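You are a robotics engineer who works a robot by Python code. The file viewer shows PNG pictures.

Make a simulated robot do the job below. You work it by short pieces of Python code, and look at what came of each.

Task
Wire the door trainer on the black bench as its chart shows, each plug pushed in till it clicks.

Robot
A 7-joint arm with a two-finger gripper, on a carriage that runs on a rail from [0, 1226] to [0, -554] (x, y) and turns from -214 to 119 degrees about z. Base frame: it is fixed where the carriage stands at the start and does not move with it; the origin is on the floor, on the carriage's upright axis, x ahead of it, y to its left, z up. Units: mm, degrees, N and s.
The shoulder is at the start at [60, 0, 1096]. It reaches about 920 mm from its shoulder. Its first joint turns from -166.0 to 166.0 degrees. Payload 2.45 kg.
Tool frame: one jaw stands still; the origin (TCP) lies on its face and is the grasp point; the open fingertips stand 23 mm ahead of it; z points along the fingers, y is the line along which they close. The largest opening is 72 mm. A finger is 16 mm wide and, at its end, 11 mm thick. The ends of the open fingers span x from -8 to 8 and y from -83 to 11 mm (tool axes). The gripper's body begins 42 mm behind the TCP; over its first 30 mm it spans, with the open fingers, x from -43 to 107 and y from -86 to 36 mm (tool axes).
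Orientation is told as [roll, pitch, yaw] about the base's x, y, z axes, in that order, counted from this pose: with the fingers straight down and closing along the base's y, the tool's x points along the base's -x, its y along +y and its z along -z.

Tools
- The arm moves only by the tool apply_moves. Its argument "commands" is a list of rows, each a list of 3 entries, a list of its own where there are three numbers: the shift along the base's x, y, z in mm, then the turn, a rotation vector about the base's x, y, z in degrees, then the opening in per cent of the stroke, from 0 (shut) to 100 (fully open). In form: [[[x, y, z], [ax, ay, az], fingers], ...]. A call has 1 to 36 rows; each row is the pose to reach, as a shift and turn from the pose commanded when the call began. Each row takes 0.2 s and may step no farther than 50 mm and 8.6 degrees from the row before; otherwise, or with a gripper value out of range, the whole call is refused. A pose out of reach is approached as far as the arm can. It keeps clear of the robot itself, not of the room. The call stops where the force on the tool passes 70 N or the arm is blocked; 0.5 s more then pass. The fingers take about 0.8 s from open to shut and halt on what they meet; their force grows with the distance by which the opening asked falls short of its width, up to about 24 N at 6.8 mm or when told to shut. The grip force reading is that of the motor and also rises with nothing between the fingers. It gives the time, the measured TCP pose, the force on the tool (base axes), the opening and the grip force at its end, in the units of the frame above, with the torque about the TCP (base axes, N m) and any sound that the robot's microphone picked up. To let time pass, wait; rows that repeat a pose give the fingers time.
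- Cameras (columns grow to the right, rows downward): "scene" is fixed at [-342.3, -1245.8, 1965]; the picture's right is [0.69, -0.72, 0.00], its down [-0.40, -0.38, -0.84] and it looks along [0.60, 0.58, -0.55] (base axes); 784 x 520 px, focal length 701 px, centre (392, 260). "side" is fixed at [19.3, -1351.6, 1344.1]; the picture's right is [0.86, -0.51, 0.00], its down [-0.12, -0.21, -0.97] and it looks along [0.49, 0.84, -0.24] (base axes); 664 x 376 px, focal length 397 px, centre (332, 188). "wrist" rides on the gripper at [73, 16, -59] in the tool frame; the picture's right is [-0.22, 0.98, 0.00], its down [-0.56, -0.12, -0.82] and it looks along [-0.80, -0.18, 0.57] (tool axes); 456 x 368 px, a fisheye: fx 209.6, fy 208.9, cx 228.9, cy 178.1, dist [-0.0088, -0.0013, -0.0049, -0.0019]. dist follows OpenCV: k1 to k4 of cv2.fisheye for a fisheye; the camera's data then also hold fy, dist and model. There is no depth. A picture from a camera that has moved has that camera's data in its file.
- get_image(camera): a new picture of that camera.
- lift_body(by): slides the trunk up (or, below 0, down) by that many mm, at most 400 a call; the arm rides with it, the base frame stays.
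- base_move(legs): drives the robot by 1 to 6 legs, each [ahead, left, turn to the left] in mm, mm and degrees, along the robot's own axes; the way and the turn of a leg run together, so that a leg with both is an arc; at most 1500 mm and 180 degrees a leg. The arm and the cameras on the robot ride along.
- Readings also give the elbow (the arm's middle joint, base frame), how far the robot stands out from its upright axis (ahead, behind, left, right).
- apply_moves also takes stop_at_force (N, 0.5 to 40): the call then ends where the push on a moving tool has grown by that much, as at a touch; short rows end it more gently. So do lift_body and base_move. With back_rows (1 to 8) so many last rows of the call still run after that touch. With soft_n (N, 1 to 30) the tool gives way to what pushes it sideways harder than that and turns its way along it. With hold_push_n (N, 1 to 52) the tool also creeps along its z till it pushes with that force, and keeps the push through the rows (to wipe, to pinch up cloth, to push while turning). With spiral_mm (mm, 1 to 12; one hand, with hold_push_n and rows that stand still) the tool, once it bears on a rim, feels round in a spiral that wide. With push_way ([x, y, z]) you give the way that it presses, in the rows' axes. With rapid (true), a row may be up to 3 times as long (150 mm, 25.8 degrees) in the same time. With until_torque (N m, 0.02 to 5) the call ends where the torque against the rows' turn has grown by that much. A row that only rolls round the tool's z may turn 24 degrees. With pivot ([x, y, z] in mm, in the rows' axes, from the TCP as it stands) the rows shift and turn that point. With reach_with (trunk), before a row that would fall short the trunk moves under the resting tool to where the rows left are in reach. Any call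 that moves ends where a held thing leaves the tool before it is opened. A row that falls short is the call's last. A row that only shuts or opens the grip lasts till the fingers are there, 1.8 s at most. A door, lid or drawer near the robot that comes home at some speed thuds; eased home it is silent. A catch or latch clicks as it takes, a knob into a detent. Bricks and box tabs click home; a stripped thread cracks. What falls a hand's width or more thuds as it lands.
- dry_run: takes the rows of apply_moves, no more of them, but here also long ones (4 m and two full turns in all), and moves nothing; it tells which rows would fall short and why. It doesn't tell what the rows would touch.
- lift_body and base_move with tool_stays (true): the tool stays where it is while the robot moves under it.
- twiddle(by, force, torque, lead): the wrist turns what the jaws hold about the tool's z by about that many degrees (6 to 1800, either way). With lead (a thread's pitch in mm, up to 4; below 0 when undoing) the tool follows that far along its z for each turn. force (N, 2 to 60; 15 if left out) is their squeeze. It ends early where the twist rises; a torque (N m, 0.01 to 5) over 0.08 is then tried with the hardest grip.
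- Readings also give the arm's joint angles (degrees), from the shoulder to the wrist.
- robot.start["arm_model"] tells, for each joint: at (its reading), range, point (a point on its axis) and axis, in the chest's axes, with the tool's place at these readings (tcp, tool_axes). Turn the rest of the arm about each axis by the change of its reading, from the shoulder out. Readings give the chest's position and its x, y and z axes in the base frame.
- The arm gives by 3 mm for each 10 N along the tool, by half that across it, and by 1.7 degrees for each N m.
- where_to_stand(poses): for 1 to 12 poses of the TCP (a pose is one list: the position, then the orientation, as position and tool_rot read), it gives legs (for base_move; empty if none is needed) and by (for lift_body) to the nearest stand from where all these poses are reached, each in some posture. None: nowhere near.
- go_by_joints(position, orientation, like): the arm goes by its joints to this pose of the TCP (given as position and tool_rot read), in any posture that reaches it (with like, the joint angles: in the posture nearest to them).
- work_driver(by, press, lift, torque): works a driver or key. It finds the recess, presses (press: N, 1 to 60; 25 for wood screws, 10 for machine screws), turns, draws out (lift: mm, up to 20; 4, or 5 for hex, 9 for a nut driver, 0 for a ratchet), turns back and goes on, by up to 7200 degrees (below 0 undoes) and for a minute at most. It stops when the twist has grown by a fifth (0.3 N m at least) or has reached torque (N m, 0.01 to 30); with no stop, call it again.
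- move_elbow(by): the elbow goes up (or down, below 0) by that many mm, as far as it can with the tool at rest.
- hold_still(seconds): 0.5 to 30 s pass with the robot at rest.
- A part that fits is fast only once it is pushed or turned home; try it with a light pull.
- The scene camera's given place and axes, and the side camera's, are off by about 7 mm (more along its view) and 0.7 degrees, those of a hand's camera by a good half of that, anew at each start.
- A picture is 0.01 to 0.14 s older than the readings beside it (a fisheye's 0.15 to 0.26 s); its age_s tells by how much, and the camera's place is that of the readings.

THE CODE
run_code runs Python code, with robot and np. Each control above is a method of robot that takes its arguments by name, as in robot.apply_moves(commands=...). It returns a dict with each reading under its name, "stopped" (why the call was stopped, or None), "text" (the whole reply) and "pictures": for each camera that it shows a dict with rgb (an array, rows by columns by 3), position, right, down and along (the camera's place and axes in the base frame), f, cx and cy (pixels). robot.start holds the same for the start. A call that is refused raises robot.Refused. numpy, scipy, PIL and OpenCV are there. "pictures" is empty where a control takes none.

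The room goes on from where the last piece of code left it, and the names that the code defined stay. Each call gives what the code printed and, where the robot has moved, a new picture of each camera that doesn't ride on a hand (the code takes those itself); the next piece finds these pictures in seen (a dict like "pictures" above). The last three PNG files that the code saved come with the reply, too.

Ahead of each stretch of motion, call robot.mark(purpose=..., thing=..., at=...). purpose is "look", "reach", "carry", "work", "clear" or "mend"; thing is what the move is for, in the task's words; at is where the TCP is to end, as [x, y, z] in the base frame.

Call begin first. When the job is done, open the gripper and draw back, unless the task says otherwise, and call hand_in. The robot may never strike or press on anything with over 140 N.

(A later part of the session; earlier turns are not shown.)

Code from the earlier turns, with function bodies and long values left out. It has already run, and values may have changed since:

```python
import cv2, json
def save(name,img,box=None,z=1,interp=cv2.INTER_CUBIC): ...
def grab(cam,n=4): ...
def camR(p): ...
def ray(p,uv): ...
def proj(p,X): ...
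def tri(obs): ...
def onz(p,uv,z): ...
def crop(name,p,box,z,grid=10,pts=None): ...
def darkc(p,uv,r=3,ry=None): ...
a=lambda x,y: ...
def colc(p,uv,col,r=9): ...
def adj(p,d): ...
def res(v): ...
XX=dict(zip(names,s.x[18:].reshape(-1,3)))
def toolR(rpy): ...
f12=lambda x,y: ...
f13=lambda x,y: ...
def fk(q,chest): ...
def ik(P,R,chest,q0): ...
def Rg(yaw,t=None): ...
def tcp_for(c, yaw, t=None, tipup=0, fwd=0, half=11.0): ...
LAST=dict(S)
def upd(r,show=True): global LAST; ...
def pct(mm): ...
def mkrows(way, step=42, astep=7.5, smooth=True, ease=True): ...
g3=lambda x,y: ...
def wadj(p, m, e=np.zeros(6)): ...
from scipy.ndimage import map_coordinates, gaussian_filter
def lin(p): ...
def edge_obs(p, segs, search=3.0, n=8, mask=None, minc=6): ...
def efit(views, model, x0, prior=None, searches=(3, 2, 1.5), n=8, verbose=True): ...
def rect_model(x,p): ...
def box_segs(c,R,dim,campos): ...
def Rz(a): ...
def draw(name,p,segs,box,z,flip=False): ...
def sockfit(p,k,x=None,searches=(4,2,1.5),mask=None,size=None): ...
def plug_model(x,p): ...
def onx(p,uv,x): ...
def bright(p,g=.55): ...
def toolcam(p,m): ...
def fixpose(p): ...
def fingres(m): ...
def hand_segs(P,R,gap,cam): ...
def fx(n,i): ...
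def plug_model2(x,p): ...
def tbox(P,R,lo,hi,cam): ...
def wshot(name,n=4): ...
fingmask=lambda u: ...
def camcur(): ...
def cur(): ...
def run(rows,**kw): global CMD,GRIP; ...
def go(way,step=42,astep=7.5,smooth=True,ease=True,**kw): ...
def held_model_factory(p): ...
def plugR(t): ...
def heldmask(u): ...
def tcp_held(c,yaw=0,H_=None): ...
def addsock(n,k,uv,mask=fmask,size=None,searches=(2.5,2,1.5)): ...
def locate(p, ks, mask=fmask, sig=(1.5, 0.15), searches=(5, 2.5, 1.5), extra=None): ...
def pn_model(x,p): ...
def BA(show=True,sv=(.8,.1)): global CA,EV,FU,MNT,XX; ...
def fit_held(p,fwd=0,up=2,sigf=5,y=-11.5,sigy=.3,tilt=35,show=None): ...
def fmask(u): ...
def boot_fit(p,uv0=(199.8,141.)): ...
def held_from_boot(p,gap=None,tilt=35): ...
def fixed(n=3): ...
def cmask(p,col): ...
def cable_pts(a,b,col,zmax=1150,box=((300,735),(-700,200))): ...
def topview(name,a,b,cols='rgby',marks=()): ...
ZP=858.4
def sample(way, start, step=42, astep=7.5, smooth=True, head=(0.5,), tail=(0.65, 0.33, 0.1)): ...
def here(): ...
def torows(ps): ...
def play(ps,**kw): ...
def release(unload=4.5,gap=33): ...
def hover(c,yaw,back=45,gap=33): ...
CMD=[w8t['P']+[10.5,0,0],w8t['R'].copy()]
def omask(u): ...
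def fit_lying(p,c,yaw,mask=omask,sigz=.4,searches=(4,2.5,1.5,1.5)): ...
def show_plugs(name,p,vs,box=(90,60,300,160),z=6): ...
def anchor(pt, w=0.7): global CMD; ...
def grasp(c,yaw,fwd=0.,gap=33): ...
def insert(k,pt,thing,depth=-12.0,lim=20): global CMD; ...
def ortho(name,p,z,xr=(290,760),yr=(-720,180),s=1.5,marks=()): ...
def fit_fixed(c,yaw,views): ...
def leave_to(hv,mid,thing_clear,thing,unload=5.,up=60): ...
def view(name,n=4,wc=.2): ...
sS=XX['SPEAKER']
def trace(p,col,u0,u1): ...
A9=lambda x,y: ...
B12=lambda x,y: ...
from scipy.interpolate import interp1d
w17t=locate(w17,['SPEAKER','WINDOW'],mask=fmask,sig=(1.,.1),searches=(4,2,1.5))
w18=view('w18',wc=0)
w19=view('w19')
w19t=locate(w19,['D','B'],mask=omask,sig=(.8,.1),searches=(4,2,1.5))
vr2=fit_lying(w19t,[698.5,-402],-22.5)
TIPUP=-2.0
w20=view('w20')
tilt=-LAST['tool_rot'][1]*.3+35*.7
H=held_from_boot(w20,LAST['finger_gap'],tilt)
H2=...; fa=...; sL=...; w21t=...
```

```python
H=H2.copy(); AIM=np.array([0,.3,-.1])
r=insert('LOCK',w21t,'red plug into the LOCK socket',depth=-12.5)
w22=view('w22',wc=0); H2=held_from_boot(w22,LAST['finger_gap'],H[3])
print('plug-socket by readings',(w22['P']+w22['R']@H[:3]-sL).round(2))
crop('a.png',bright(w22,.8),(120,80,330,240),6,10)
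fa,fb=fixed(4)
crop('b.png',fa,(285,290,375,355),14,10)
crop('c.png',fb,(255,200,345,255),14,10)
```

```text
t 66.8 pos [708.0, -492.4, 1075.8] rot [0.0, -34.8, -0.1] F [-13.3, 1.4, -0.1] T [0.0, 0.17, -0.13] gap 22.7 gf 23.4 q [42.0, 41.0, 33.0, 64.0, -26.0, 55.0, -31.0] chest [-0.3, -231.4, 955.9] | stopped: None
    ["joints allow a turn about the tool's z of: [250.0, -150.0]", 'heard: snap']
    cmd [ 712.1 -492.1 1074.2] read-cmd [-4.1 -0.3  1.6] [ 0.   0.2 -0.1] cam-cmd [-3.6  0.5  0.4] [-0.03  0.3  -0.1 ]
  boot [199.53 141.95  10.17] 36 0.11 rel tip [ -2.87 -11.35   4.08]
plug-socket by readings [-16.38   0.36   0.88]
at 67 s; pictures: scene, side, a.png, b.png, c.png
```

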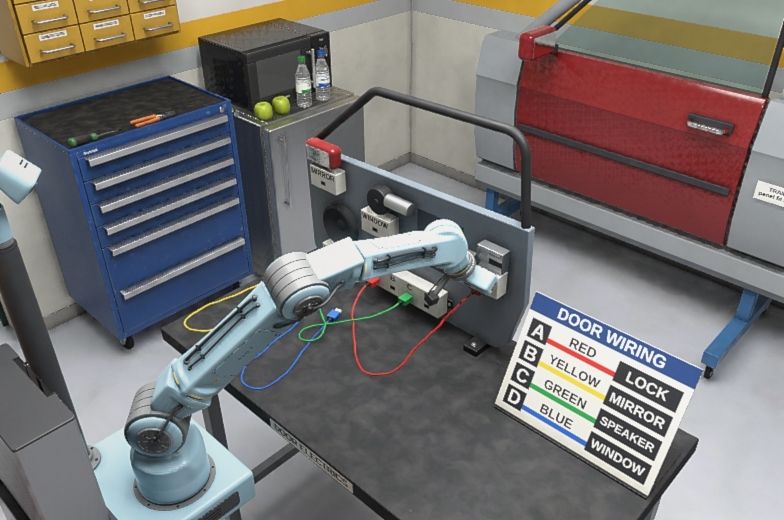

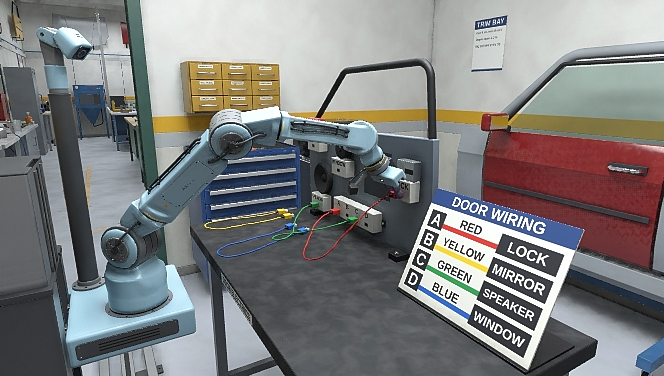

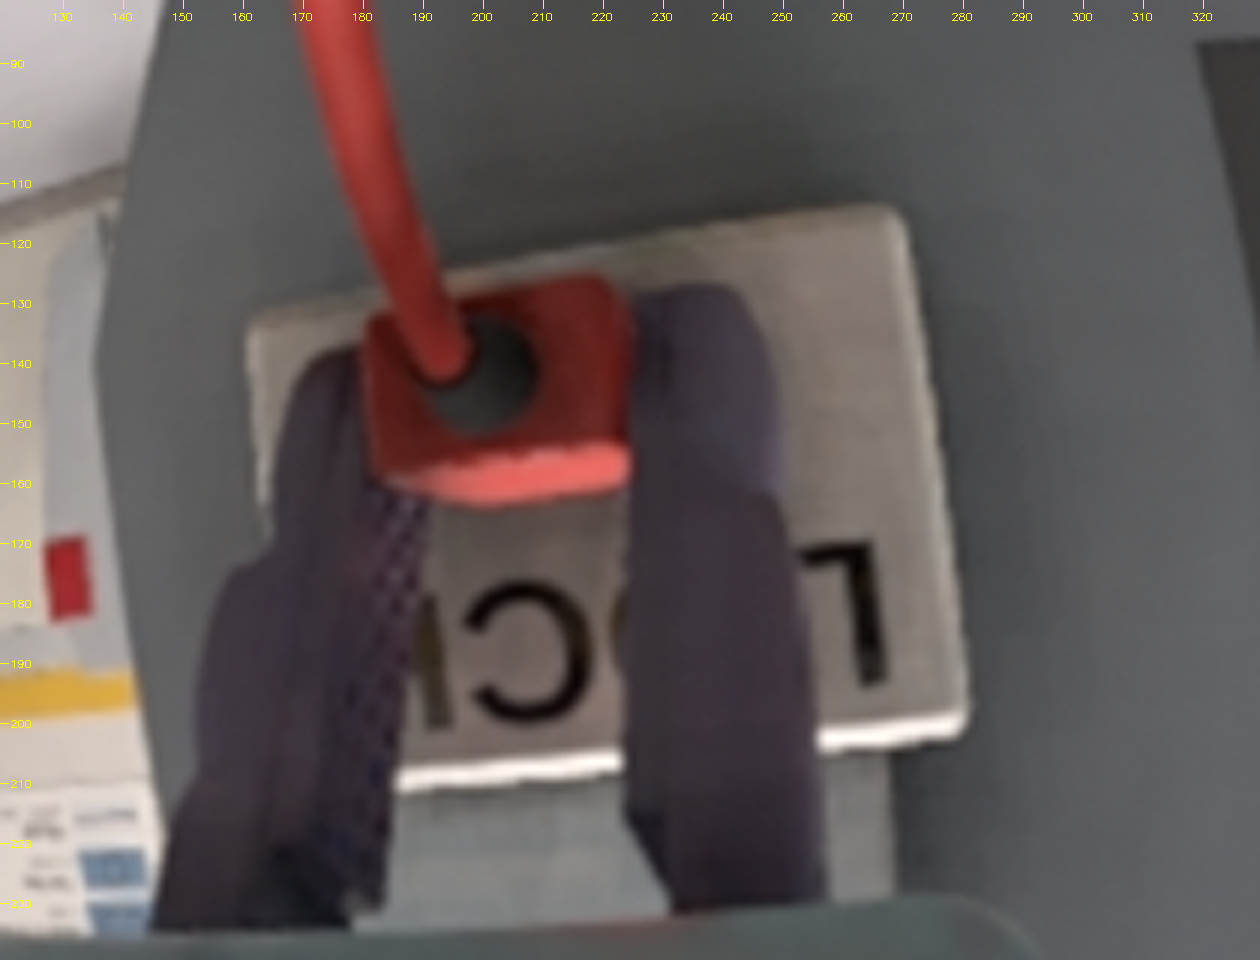

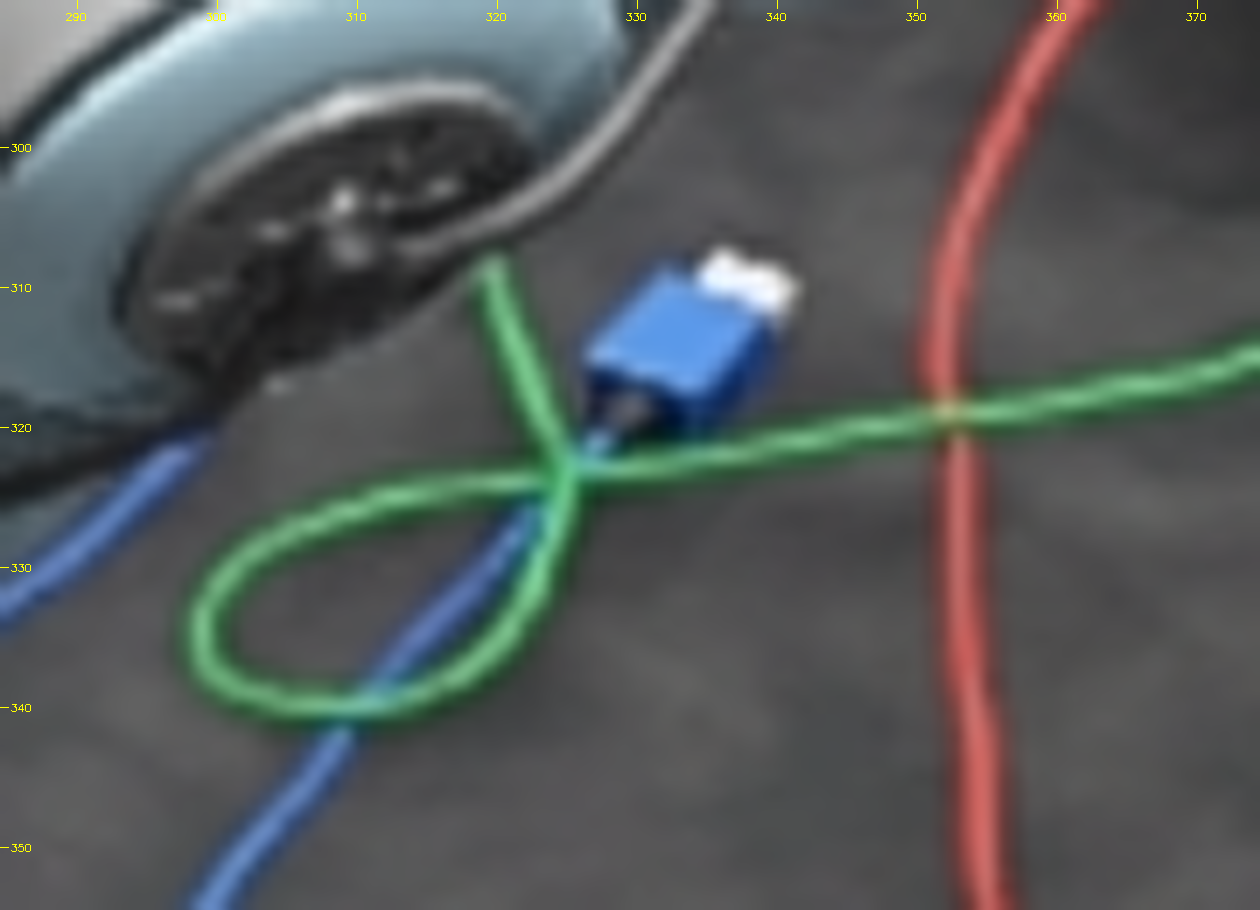

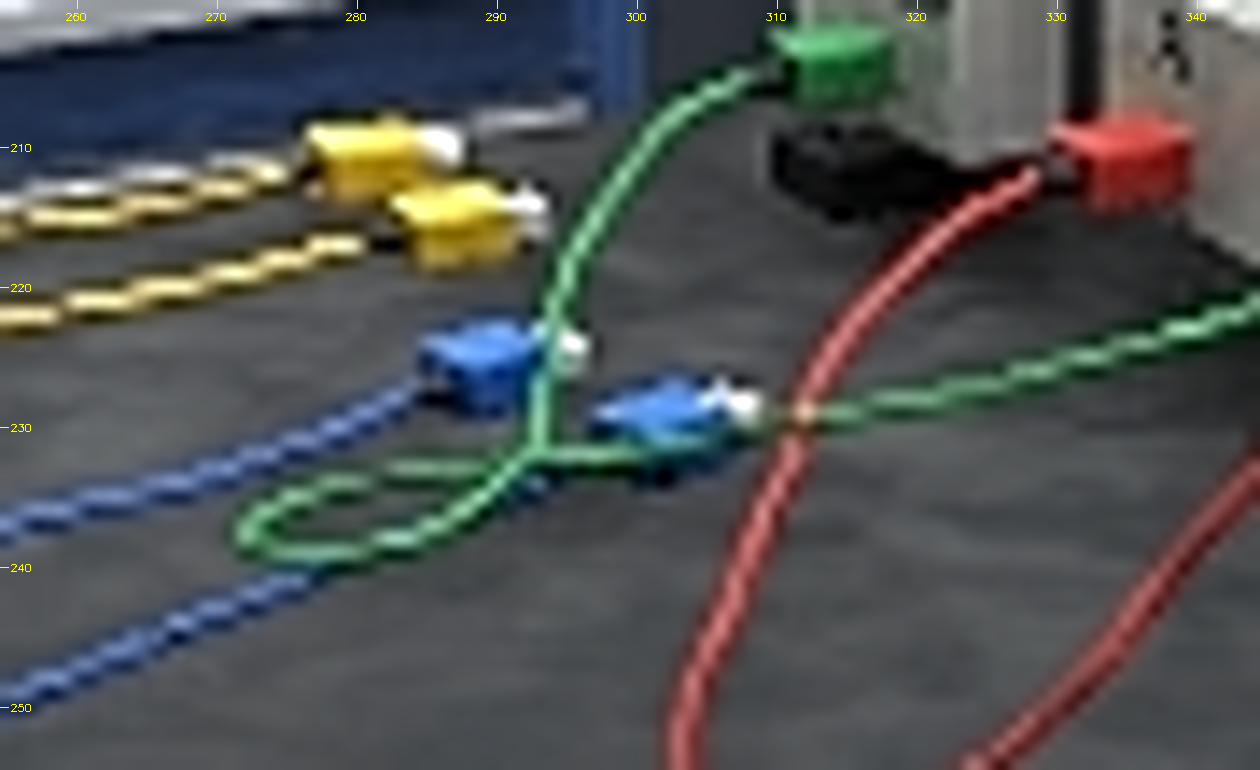

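```python
def dense(P,n):
    P=np.array(P,float); s=np.r_[0,np.cumsum(np.linalg.norm(np.diff(P,axis=0),axis=1))]
    return interp1d(s,P,axis=0,kind='cubic' if len(P)>3 else 'linear')(np.linspace(0,s[-1],n))
def curve3d(pa,Ua,pb,Ub,L=None,K=14):
    # smooth 3D polyline whose projections follow both traced curves (same start and end)
    from scipy.spatial import cKDTree
    Ua=dense(Ua,300);Ub=dense(Ub,300); ta,tb=cKDTree(Ua),cKDTree(Ub)
    n=60; ia=np.linspace(0,299,n).astype(int)
    C=np.array([[np.abs(np.array(tri([(pa,Ua[i]),(pb,Ub[j])])[1])).sum() for j in ia] for i in ia])
    D=np.full((n,n),1e9); D[0,0]=C[0,0]
    for i in range(n):
        for j in range(n):
            if i or j: D[i,j]=C[i,j]+min(D[i-1,j]+.5 if i else 1e9,D[i,j-1]+.5 if j else 1e9,D[i-1,j-1] if i and j else 1e9)
    i=j=n-1; path=[(i,j)]
    while i or j:
        i,j=min([(i-1,j-1),(i-1,j),(i,j-1)],key=lambda t:D[t]+(0 if t==(i-1,j-1) else .5) if min(t)>=0 else 1e9); path.append((i,j))
    X=np.array([tri([(pa,Ua[ia[i]]),(pb,Ub[ia[j]])])[0] for i,j in path[::-1]])
    return gaussian_filter(X,(1.5,0),mode='nearest')
A14=lambda x,y:np.array([285+x/14-.5,290+y/14-.5]); B14=lambda x,y:np.array([255+x/14-.5,200+y/14-.5])
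A8=lambda x,y:np.array([270+x/8-.5,240+y/8-.5])
ga=[A8(415,230),A8(380,290),A8(365,380),A8(372,470),A14(495,262),A14(530,370),A14(567,465),A14(555,550),A14(510,640),A14(430,695),A14(330,707),A14(235,690),A14(202,630),A14(240,560),A14(340,510),A14(450,487),A14(567,472),A14(750,445),A14(950,412),A14(1250,358),A8(940,560),A8(1025,510)]
gb=[B14(*q) for q in[(755,75),(680,115),(610,200),(565,280),(545,360),(540,445),(490,495),(420,538),(330,555),(265,548),(245,528),(280,500),(340,483),(440,466),(540,455),(650,450),(730,430),(810,412),(1000,375),(1250,312)]]
GC=curve3d(fa,ga,fb,gb); print(GC[::3].round(0))
Ur=trace(fa,'r',(366,285),(468,294)); print(len(Ur))
crop('a.png',fa,(330,265,500,390),7,10)
crop('b.png',fb,(290,175,420,270),9,10)
```

```text
[[ 688.   -5.  904.]
 [ 666.  -15.  899.]
 [ 640.  -33.  889.]
 [ 615.  -59.  880.]
 [ 592.  -95.  879.]
 [ 574. -128.  874.]
 [ 554. -160.  870.]
 [ 528. -178.  865.]
 [ 507. -175.  858.]
 [ 494. -153.  854.]
 [ 502. -131.  856.]
 [ 525. -129.  859.]
 [ 545. -138.  861.]
 [ 561. -156.  866.]
 [ 578. -176.  871.]
 [ 591. -199.  881.]
 [ 604. -224.  892.]
 [ 617. -246.  901.]
 [ 633. -262.  907.]
 [ 652. -270.  911.]
 [ 673. -279.  917.]]
2
at 67 s; pictures: a.png, b.png
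```

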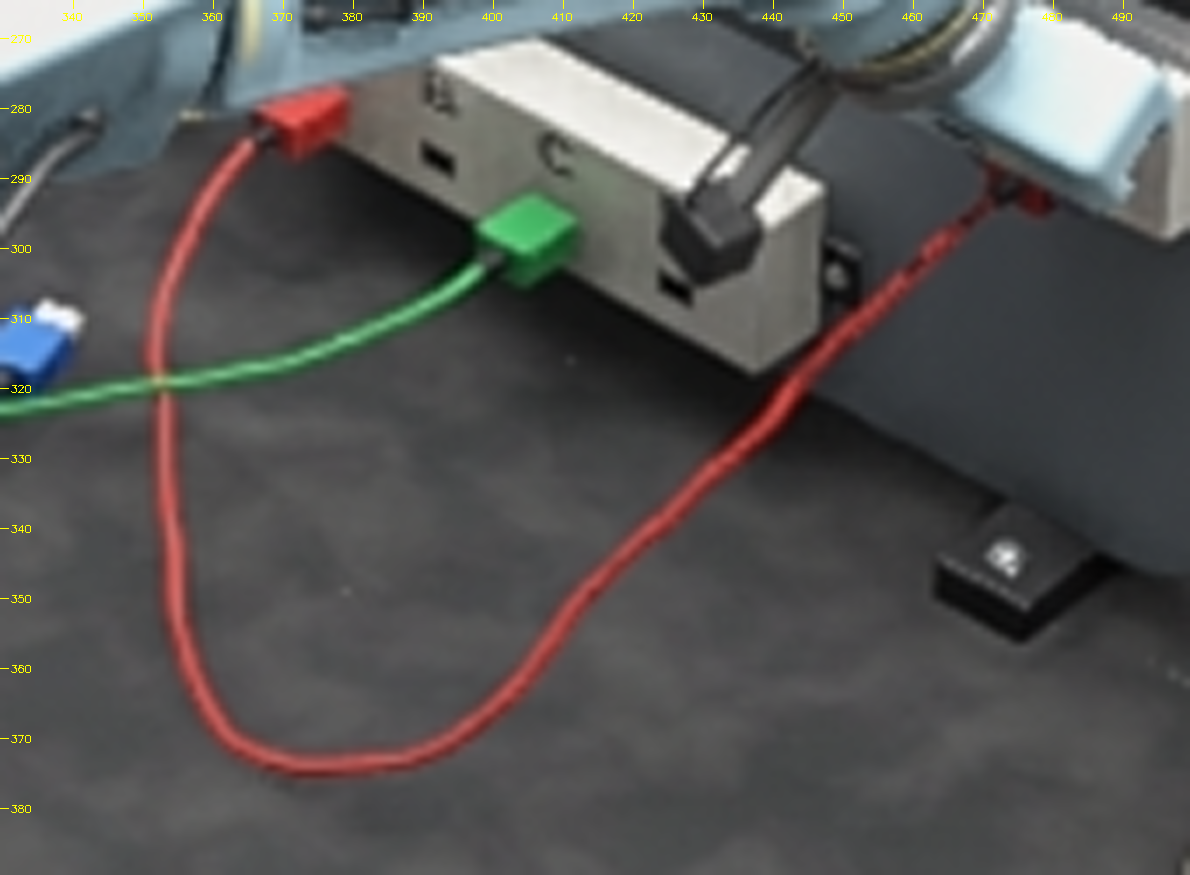

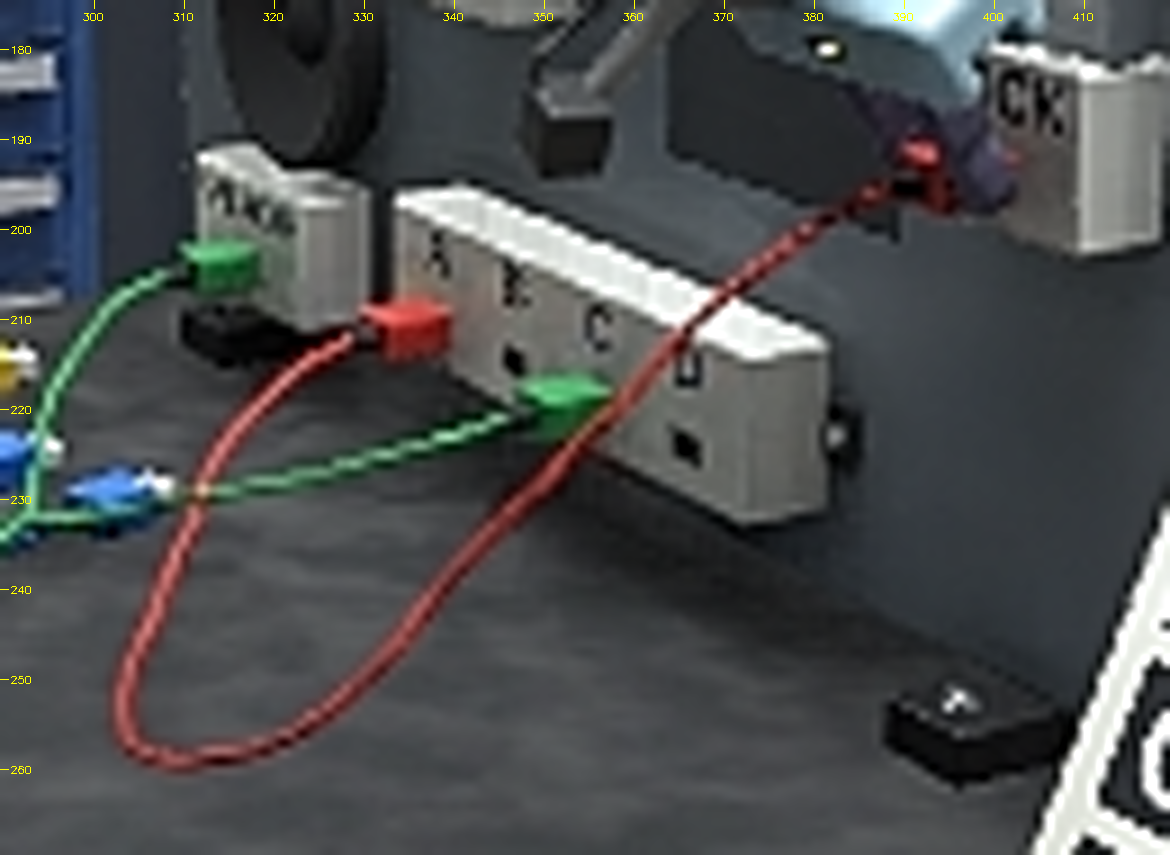

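```python
A7=lambda x,y:np.array([330+x/7-.5,265+y/7-.5]); B9=lambda x,y:np.array([290+x/9-.5,175+y/9-.5])
ra=[A7(*q) for q in[(252,143),(200,215),(165,300),(157,360),(168,430),(176,580),(195,680),(240,745),(320,766),(420,755),(500,705),(570,610),(660,520),(770,420),(830,340),(920,260),(990,200)]]
rb=[B9(*q) for q in[(352,338),(280,380),(220,450),(195,510),(160,600),(128,670),(128,725),(175,760),(260,750),(340,695),(420,620),(500,525),(570,455),(660,360),(740,280),(810,230),(885,192)]]
RC=curve3d(fa,ra,fb,rb); print(RC[::5].round(0))
def parts(gap):
    return {'fixed':((-8,0,0),(8,11,23)),'fixed2':((-9,0,-42),(9,16,0)),'moving':((-8,-gap-11,0),(8,-gap,23)),'moving2':((-9,-gap-16,-42),(9,-gap,0)),
            'body':((-22,-86,-76),(22,36,-42)),'black':((-43,-13,-80),(-22,13,-43)),'flange':((-42,-42,-130),(42,42,-76)),'wrist':((-55,-55,-235),(55,55,-130)),'bracket':((35,0,-92),(80,24,-68))}
def clear(P,R,C,gap=33):
    L=(dense(C,300)-P)@R; out={}
    for k,(lo_,hi_) in parts(gap).items():
        d=np.maximum(np.maximum(np.array(lo_)-L,L-np.array(hi_)),0); out[k]=np.linalg.norm(d,axis=1).min()-2.5
    out['cam']=np.linalg.norm(L-[91,20,-69],axis=1).min()-20-2.5
    return {k:int(round(v)) for k,v in out.items() if v<18}
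vb2=fit_fixed([601.7,-140],15,[fa,fb])
for fwd in(0,4):
  for back in(0,10,20,35,50):
    R=Rg(15); P=tcp_for([601,-140,ZP],15,tipup=TIPUP,fwd=fwd,half=14.8)-R[:,2]*back
    print('b2',fwd,back,clear(P,R,GC),clear(P,R,RC))
for k in('D','B'):
    for off in([-16,0,0],[-46,0,0],[-46,3,-11],[-90,0,10]):
        P,R=tcp_held(XX[k]+off); print(k,off,clear(P,R,GC,23),clear(P,R,RC,23))
```

```text
[[ 688. -170.  920.]
 [ 641. -185.  906.]
 [ 601. -215.  883.]
 [ 561. -261.  868.]
 [ 526. -307.  856.]
 [ 512. -364.  859.]
 [ 529. -410.  878.]
 [ 554. -433.  908.]
 [ 579. -441.  936.]
 [ 597. -460.  968.]
 [ 617. -478.  999.]
 [ 644. -486. 1026.]
 [ 670. -498. 1048.]]
  n 97 med res px 0.27
  fixed [ 601.5 -140.   858.4   12.2   30.    23.7   16. ]
b2 0 0 {'fixed': 0, 'fixed2': -2, 'moving': 9, 'moving2': 3, 'cam': 13} {}
b2 0 10 {'fixed': -2, 'fixed2': 2, 'moving': 6, 'moving2': 3} {}
b2 0 20 {'fixed': -2, 'fixed2': 12, 'moving': 6, 'moving2': 11} {}
b2 0 35 {'fixed': 5, 'moving': 7} {}
b2 0 50 {} {}
b2 4 0 {'fixed': 2, 'fixed2': -2, 'moving': 13, 'moving2': 6, 'cam': 11} {}
b2 4 10 {'fixed': -2, 'fixed2': 1, 'moving': 9, 'moving2': 6} {}
b2 4 20 {'fixed': -2, 'fixed2': 11, 'moving': 9, 'moving2': 10} {}
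b2 4 35 {'fixed': 3, 'moving': 9} {}
b2 4 50 {'fixed': 18, 'moving': 18} {}
D [-16, 0, 0] {} {}
D [-46, 0, 0] {} {}
D [-46, 3, -11] {} {}
D [-90, 0, 10] {} {}
B [-16, 0, 0] {} {}
B [-46, 0, 0] {} {}
B [-46, 3, -11] {} {'fixed2': 16}
B [-90, 0, 10] {} {}
at 67 s; pictures: none, as the robot has not moved
```

```python
yawb=11.; Rb=Rg(yawb); hv=(tcp_for([601.3,-140,ZP],yawb,tipup=TIPUP+38,fwd=14,half=14.8),Rb,pct(32))
robot.mark(purpose='clear',thing='red plug in the LOCK socket',at=(CMD[0]-CMD[1][:,2]*60).round(0).tolist())
ps=release(4.2); P,R,g=ps[-1]
way=[(P-R[:,2]*60,R,g),(np.array([630,-370,1115.]),Rg(3),g),(np.array([600,-170,1030.]),Rg(9),g),(hv[0]+[0,0,45],Rb,hv[2]),hv]
ps+=sample(way,ps[-1]); ps.append(ps[-1])
t=robot.dry_run(commands=torows(ps))['text']; print(len(ps),t); assert t.startswith('every row')
print([ (i,clear(p,R_,RC),clear(p,R_,GC)) for i,(p,R_,_) in enumerate(ps) if i>3 and (clear(p,R_,RC) or clear(p,R_,GC))])
play(ps[:2])
robot.mark(purpose='reach',thing='blue plug for socket D',at=tcp_for([601.3,-140,ZP],yawb,tipup=TIPUP,fwd=2,half=12).round(0).tolist())
play(ps[2:])
w23=view('w23')
w23t=locate(w23,['B','D','WINDOW'],mask=omask,sig=(.8,.1),searches=(4,2,1.5))
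vb2=fit_lying(w23t,[601.3,-140],12.5); vb1=fit_lying(w23t,[584,-70.5],13)
print(w23t['P'],CMD[0])
show_plugs('b.png',w23t,[vb2,vb1],(140,10,400,130),5)
crop('a.png',bright(w23,.8),(0,0,456,368),3,20)
```

```text
19 every row is in reach
[]
t 67.5 pos [709.4, -491.5, 1075.9] rot [0.4, -35.2, -0.4] F [-0.1, 1.4, -0.1] T [-0.02, 0.01, 0.0] gap 32.7 gf 0.0 q [42.0, 41.0, 33.0, 65.0, -25.0, 54.0, -31.0] chest [-0.1, -230.1, 955.4] | stopped: None
    ["joints allow a turn about the tool's z of: [250.0, -160.0]"]
    cmd [ 707.9 -492.1 1074.2] read-cmd [1.5 0.6 1.7] [ 0.33 -0.2  -0.17] cam-cmd [ 0.8  1.7 -1.2] [ 0.26 -0.26 -0.06]
t 71.1 pos [599.3, -123.6, 913.7] rot [0.3, -35.3, 10.8] F [-0.4, -1.0, -0.5] T [0.03, 0.01, -0.02] gap 32.7 gf 0.1 q [-10.0, 27.0, 2.0, 116.0, -34.0, 2.0, 33.0] chest [0.8, -230.5, 955.4] | stopped: None
    ["joints allow a turn about the tool's z of: [250.0, -250.0]"]
    cmd [ 599.3 -125.3  913.2] read-cmd [0.  1.7 0.5] [ 0.3  -0.25 -0.03] cam-cmd [-0.9  1.9 -0.9] [ 0.24 -0.17 -0.1 ]
  locate [-5.01  3.4   1.47 -0.04 -0.04 -0.01] {'B': (5, 0.39), 'D': (32, 0.14)}
  n 37 med res px 0.23
  lying [ 599.68 -139.63  858.36   12.88   29.98   23.69   15.95]
  n 29 med res px 0.11
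  lying [579.38 -73.2  858.43  13.6   30.02  23.72  17.14]
[ 593.92159965 -120.48267447  914.60935759] [ 599.26554403 -125.31319845  913.24540135]
at 71 s; pictures: scene, side, b.png, a.png
```

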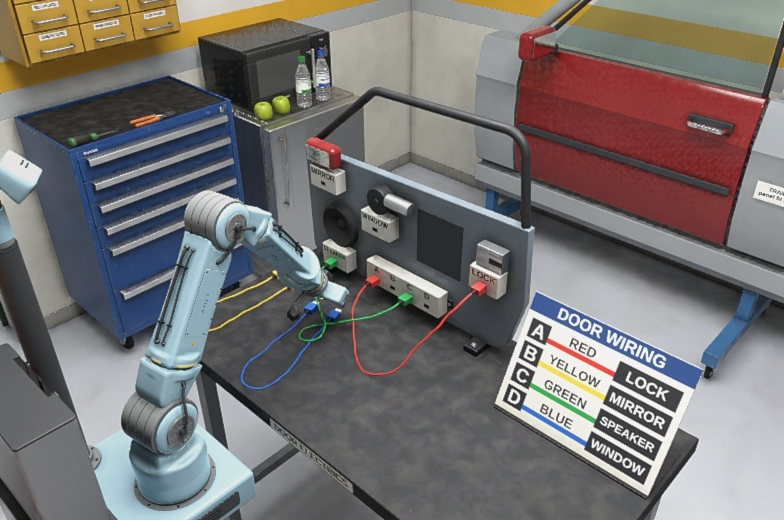

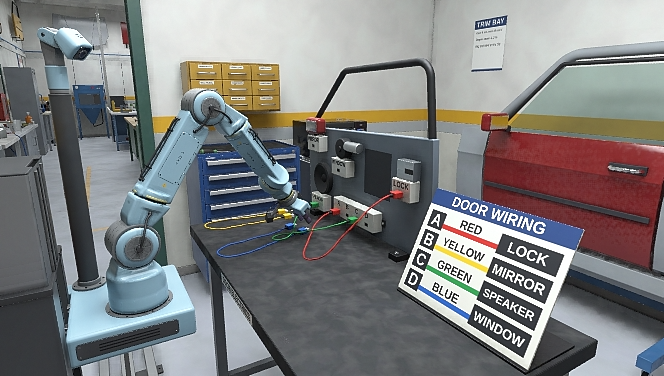

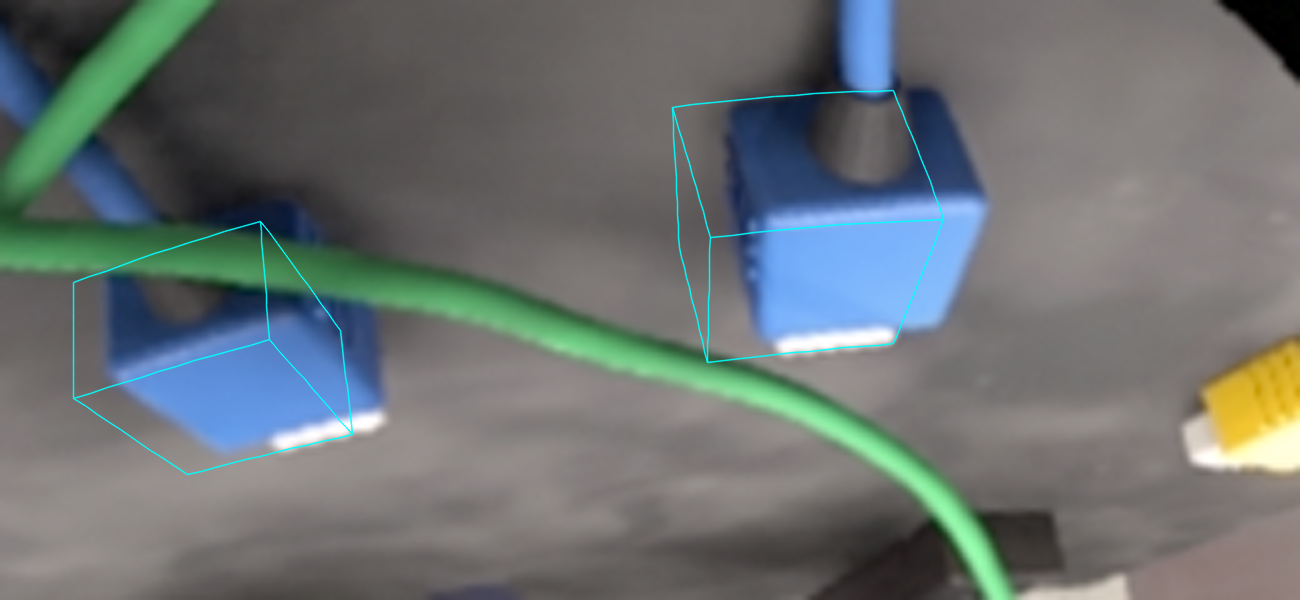

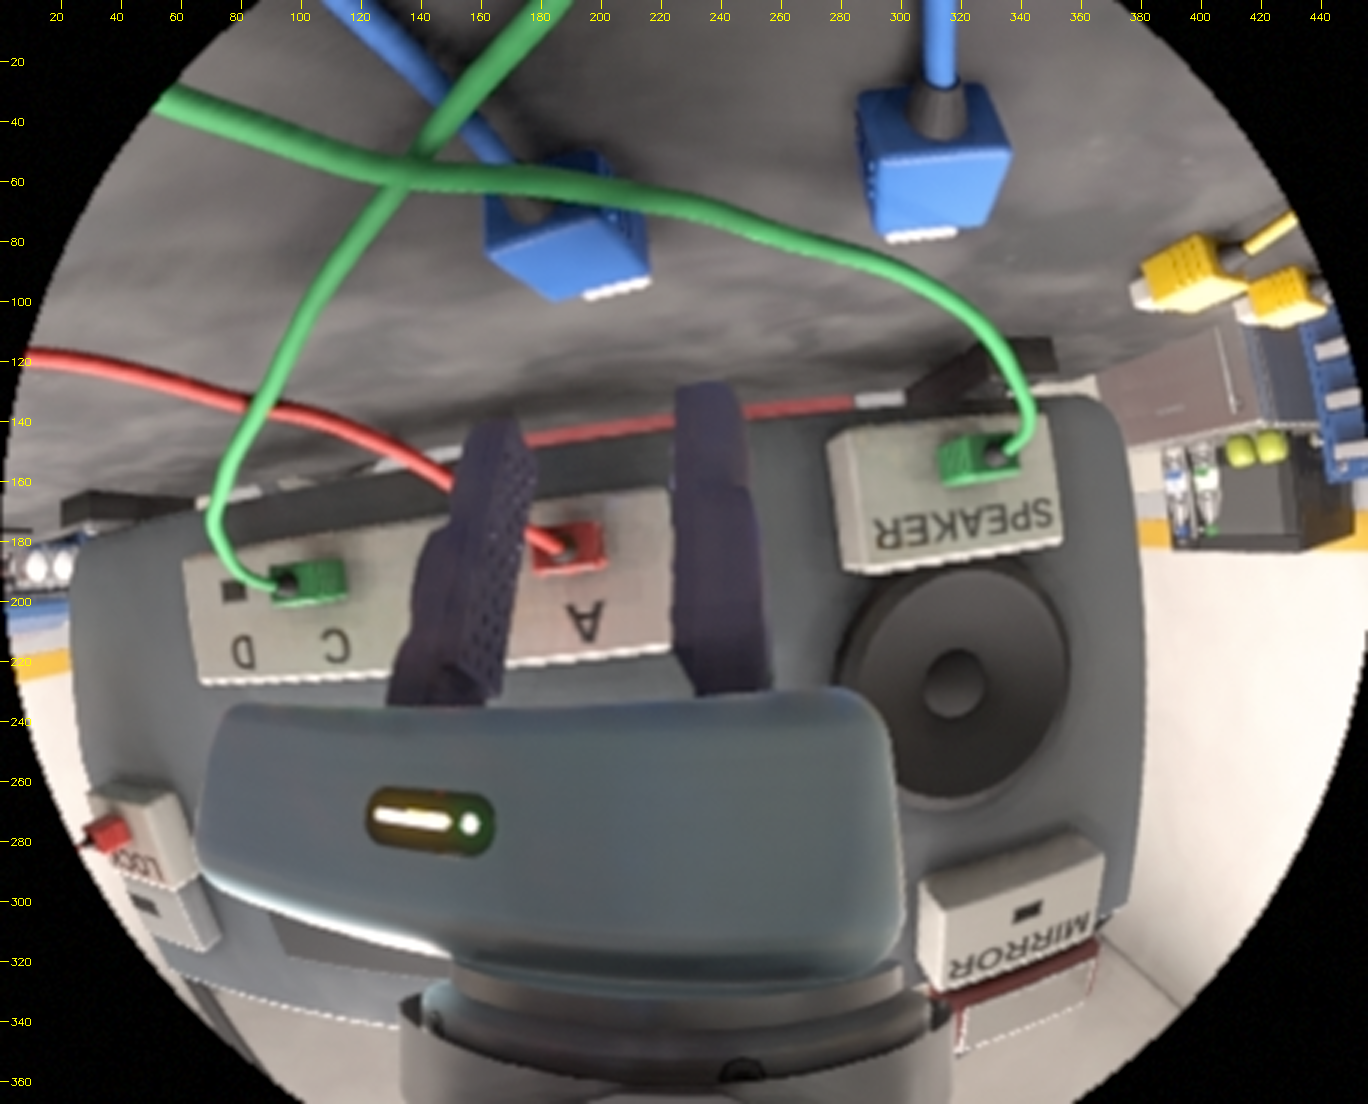

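```python
w23t=locate(w23,['D','MIRROR'],mask=omask,sig=(.8,.1),searches=(3,2,1.5))
gm=cv2.dilate(cmask(w23,'g').astype(np.uint8),np.ones((7,7),np.uint8))
m2=lambda u: omask(u) or gm[int(round(u[1])),int(round(u[0]))]>0
vb2=fit_lying(w23t,[601.3,-140],12.5,mask=m2); vb1=fit_lying(w23t,[584,-70.5],13,mask=m2)
print(w23t['P'],CMD[0])
show_plugs('b.png',w23t,[vb2,vb1],(140,10,400,130),5)
print(proj(w23t,GC[9:22]).round(0).tolist())
```

```text
locate [ 0.57 -0.91  1.56 -0.04 -0.01 -0.1 ] {'D': (32, 0.11), 'MIRROR': (32, 0.16)}
  n 71 med res px 0.22
  lying [ 600.   -139.23  858.34   14.33   28.73   22.79   15.71]
  n 78 med res px 0.14
  lying [584.13 -71.87 858.37  17.46  33.96  23.26  15.06]
[ 599.4997225  -124.95820891  914.63538298] [ 599.26554403 -125.31319845  913.24540135]
[[317.0, 106.0], [306.0, 101.0], [292.0, 97.0], [274.0, 93.0], [253.0, 89.0], [230.0, 82.0], [207.0, 75.0], [180.0, 69.0], [152.0, 65.0], [123.0, 60.0], [96.0, 53.0], [72.0, 45.0], [53.0, 36.0]]
at 71 s; pictures: b.png
```

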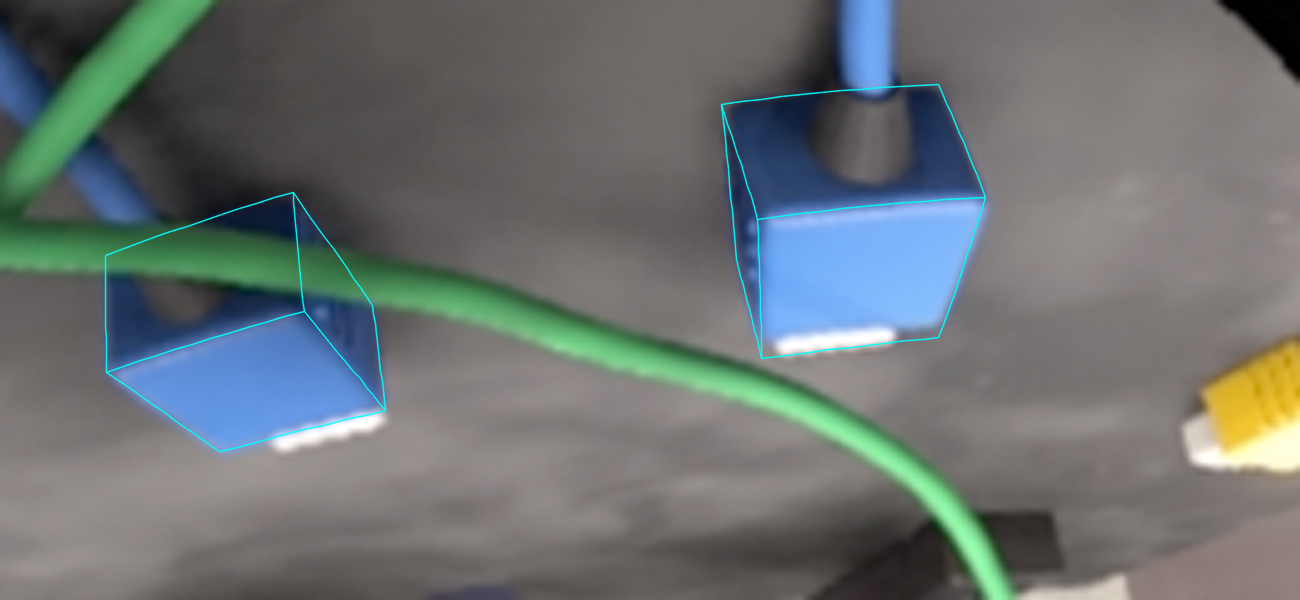

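```python
CMD=[w23t['P']*np.array([1,1,0])+[0,0.3,913.9],w23t['R'].copy()]
c=[600.5,-139.3,ZP]; yb=14.; R=Rg(yb); g=pct(32.7)
T=lambda up,fwd,half=14.8:tcp_for(c,yb,tipup=TIPUP+up,fwd=fwd,half=half)
ps=sample([(T(18,15),R,g),(T(3,14),R,g),(T(1,2),R,g)],here(),step=12,head=(.7,),tail=(.6,.3))
ps+=[(T(0,1,12),R,pct(27)),(T(0,1,12),R,0)]
play(ps)
w24=view('w24'); tilt=-LAST['tool_rot'][1]*.3+35*.7; H=held_from_boot(w24,LAST['finger_gap'],tilt)
crop('a.png',bright(w24,.8),(60,60,360,240),4,20)
```

```text
t 73.3 pos [585.4, -130.7, 874.7] rot [-0.1, -35.0, 14.5] F [0.3, 0.3, 0.9] T [0.01, 0.0, -0.02] gap 22.7 gf 23.8 q [-12.0, 30.0, -2.0, 120.0, -32.0, -8.0, 32.0] chest [0.7, -230.6, 955.4] | stopped: None
    ["joints allow a turn about the tool's z of: [250.0, -360.0]"]
    cmd [ 585.8 -130.6  875.2] read-cmd [-0.4 -0.1 -0.5] [-0.08 -0.02  0.44] cam-cmd [-1.5  0.1 -0.8] [-0.11  0.1   0.4 ]
  boot [200.85 140.31   8.77] 26 0.07 rel tip [ -0.12 -11.35   2.75]
at 73 s; pictures: scene, side, a.png
```

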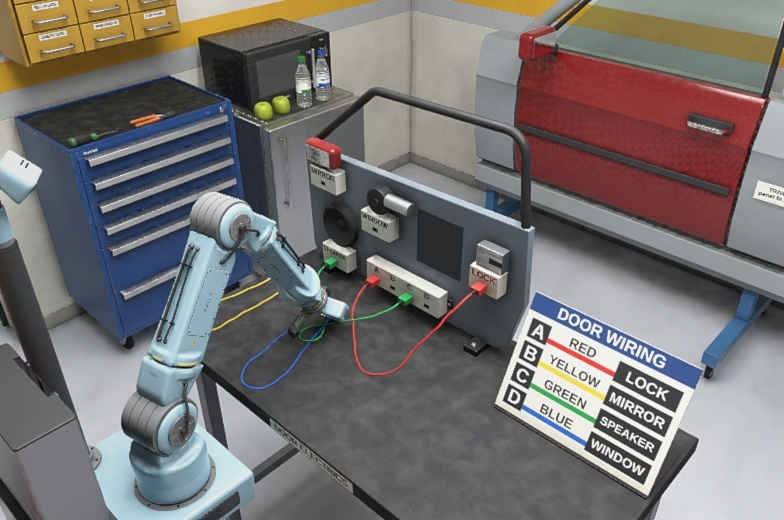

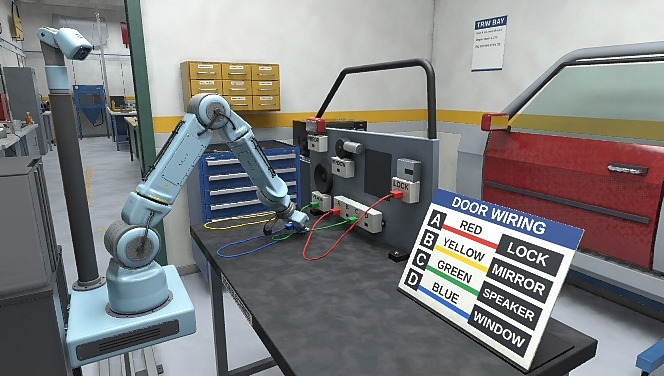

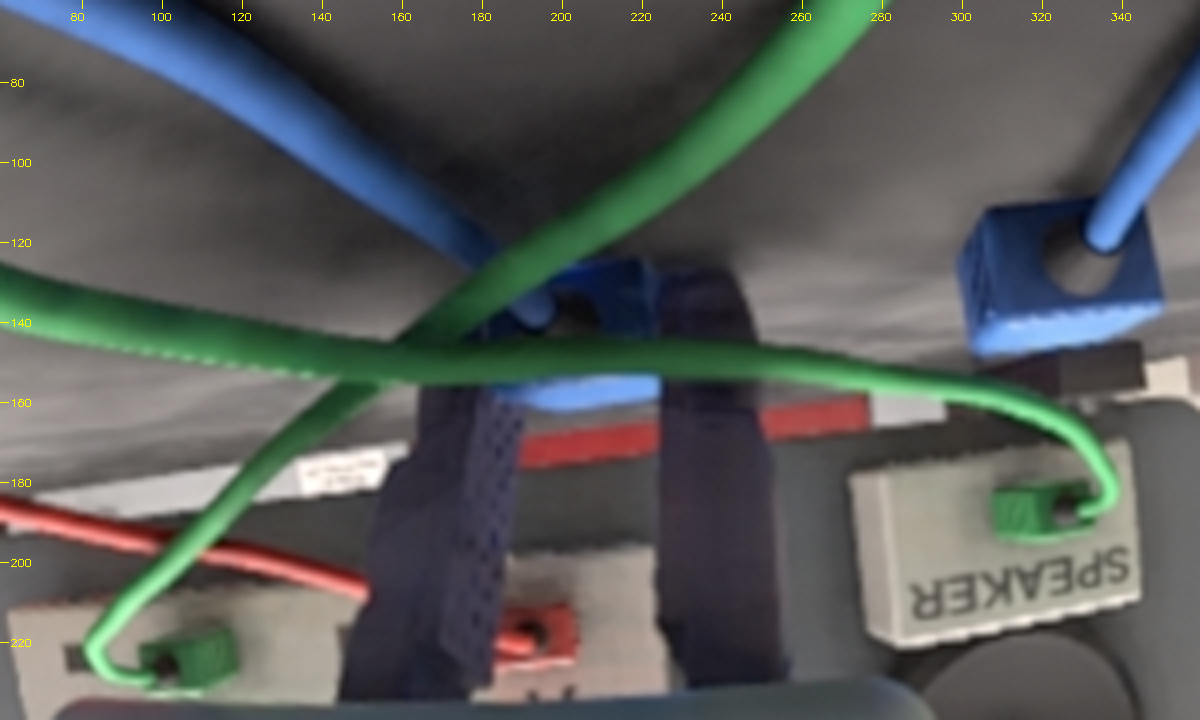

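```python
sD=XX['D']; robot.mark(purpose='carry',thing='blue plug to socket D',at=tcp_held(sD+[-17,0,0])[0].round(0).tolist())
way=[(*tcp_held([640,-130,895],12),0),(*tcp_held([655,-150,958],5),0),(*tcp_held([640,-260,965],-4),0),(*tcp_held([645,-338,925],-2),0),(*tcp_held(sD+[-46,3,-11]),0)]
ps=sample(way,here(),step=26); ps.append(ps[-1]); t=robot.dry_run(commands=torows(ps))['text']; print(len(ps),t)
print([ (i,clear(p,R_,RC,23),clear(p,R_,GC,23)) for i,(p,R_,_) in enumerate(ps) if (clear(p,R_,RC,23) or clear(p,R_,GC,23))])
assert t.startswith('every row')
```

```text
17 every row is in reach
[(0, {}, {'fixed': 4, 'fixed2': 0, 'moving2': 18, 'cam': 14})]
at 73 s; pictures: scene, side
```

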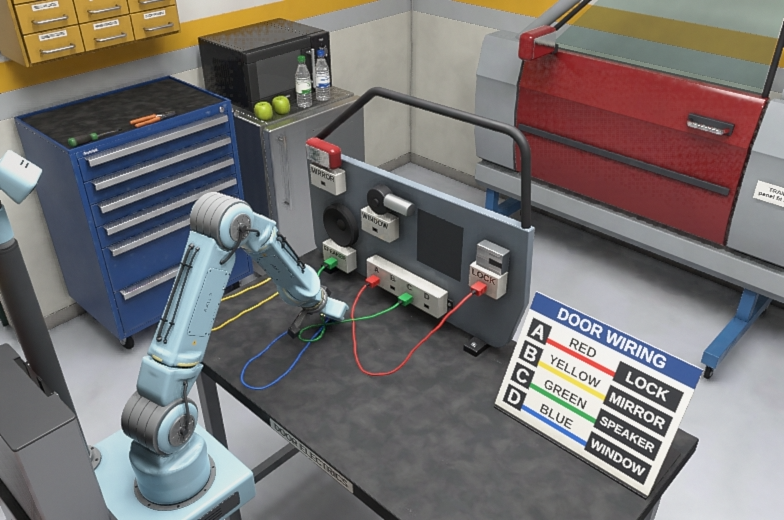

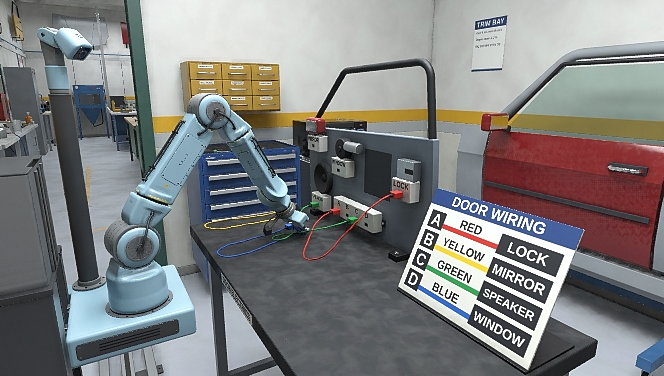

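```python
play(ps)
w25=view('w25'); crop('a.png',bright(w25,.8),(0,0,456,368),3,20)
H2=held_from_boot(w25,LAST['finger_gap'],tilt)
w25t=locate(w25,['D','WINDOW'],mask=fmask,sig=(1.,.1),searches=(4,2,1.5))
print('plug-socket',(w25t['P']+w25t['R']@H2[:3]-sD).round(2))
fa,fb=fixed(3); crop('b.png',fa,(250,240,450,390),6,10); crop('c.png',fb,(230,190,390,275),8,10)
```

```text
t 76.9 pos [675.8, -325.6, 923.8] rot [-0.1, -35.0, 0.2] F [-0.4, 0.6, -0.6] T [-0.01, 0.01, -0.01] gap 22.7 gf 23.8 q [26.0, 36.0, 22.0, 100.0, -32.0, 15.0, 10.0] chest [0.7, -230.7, 955.5] | stopped: None
    ["joints allow a turn about the tool's z of: [260.0, -210.0]"]
    cmd [ 676.1 -326.   924.3] read-cmd [-0.3  0.4 -0.5] [-0.08  0.    0.14] cam-cmd [-0.1 -1.3 -0.2] [-0.13  0.11  0.18]
  boot [200.19 140.78   9.88] 36 0.22 rel tip [ -1.45 -11.35   3.22]
  locate [ 0.57 -0.1  -1.76 -0.04  0.04 -0.02] {'D': (11, 0.03), 'WINDOW': (32, 0.09)}
plug-socket [-46.95   2.48 -12.62]
at 77 s; pictures: scene, side, a.png, b.png, c.png
```

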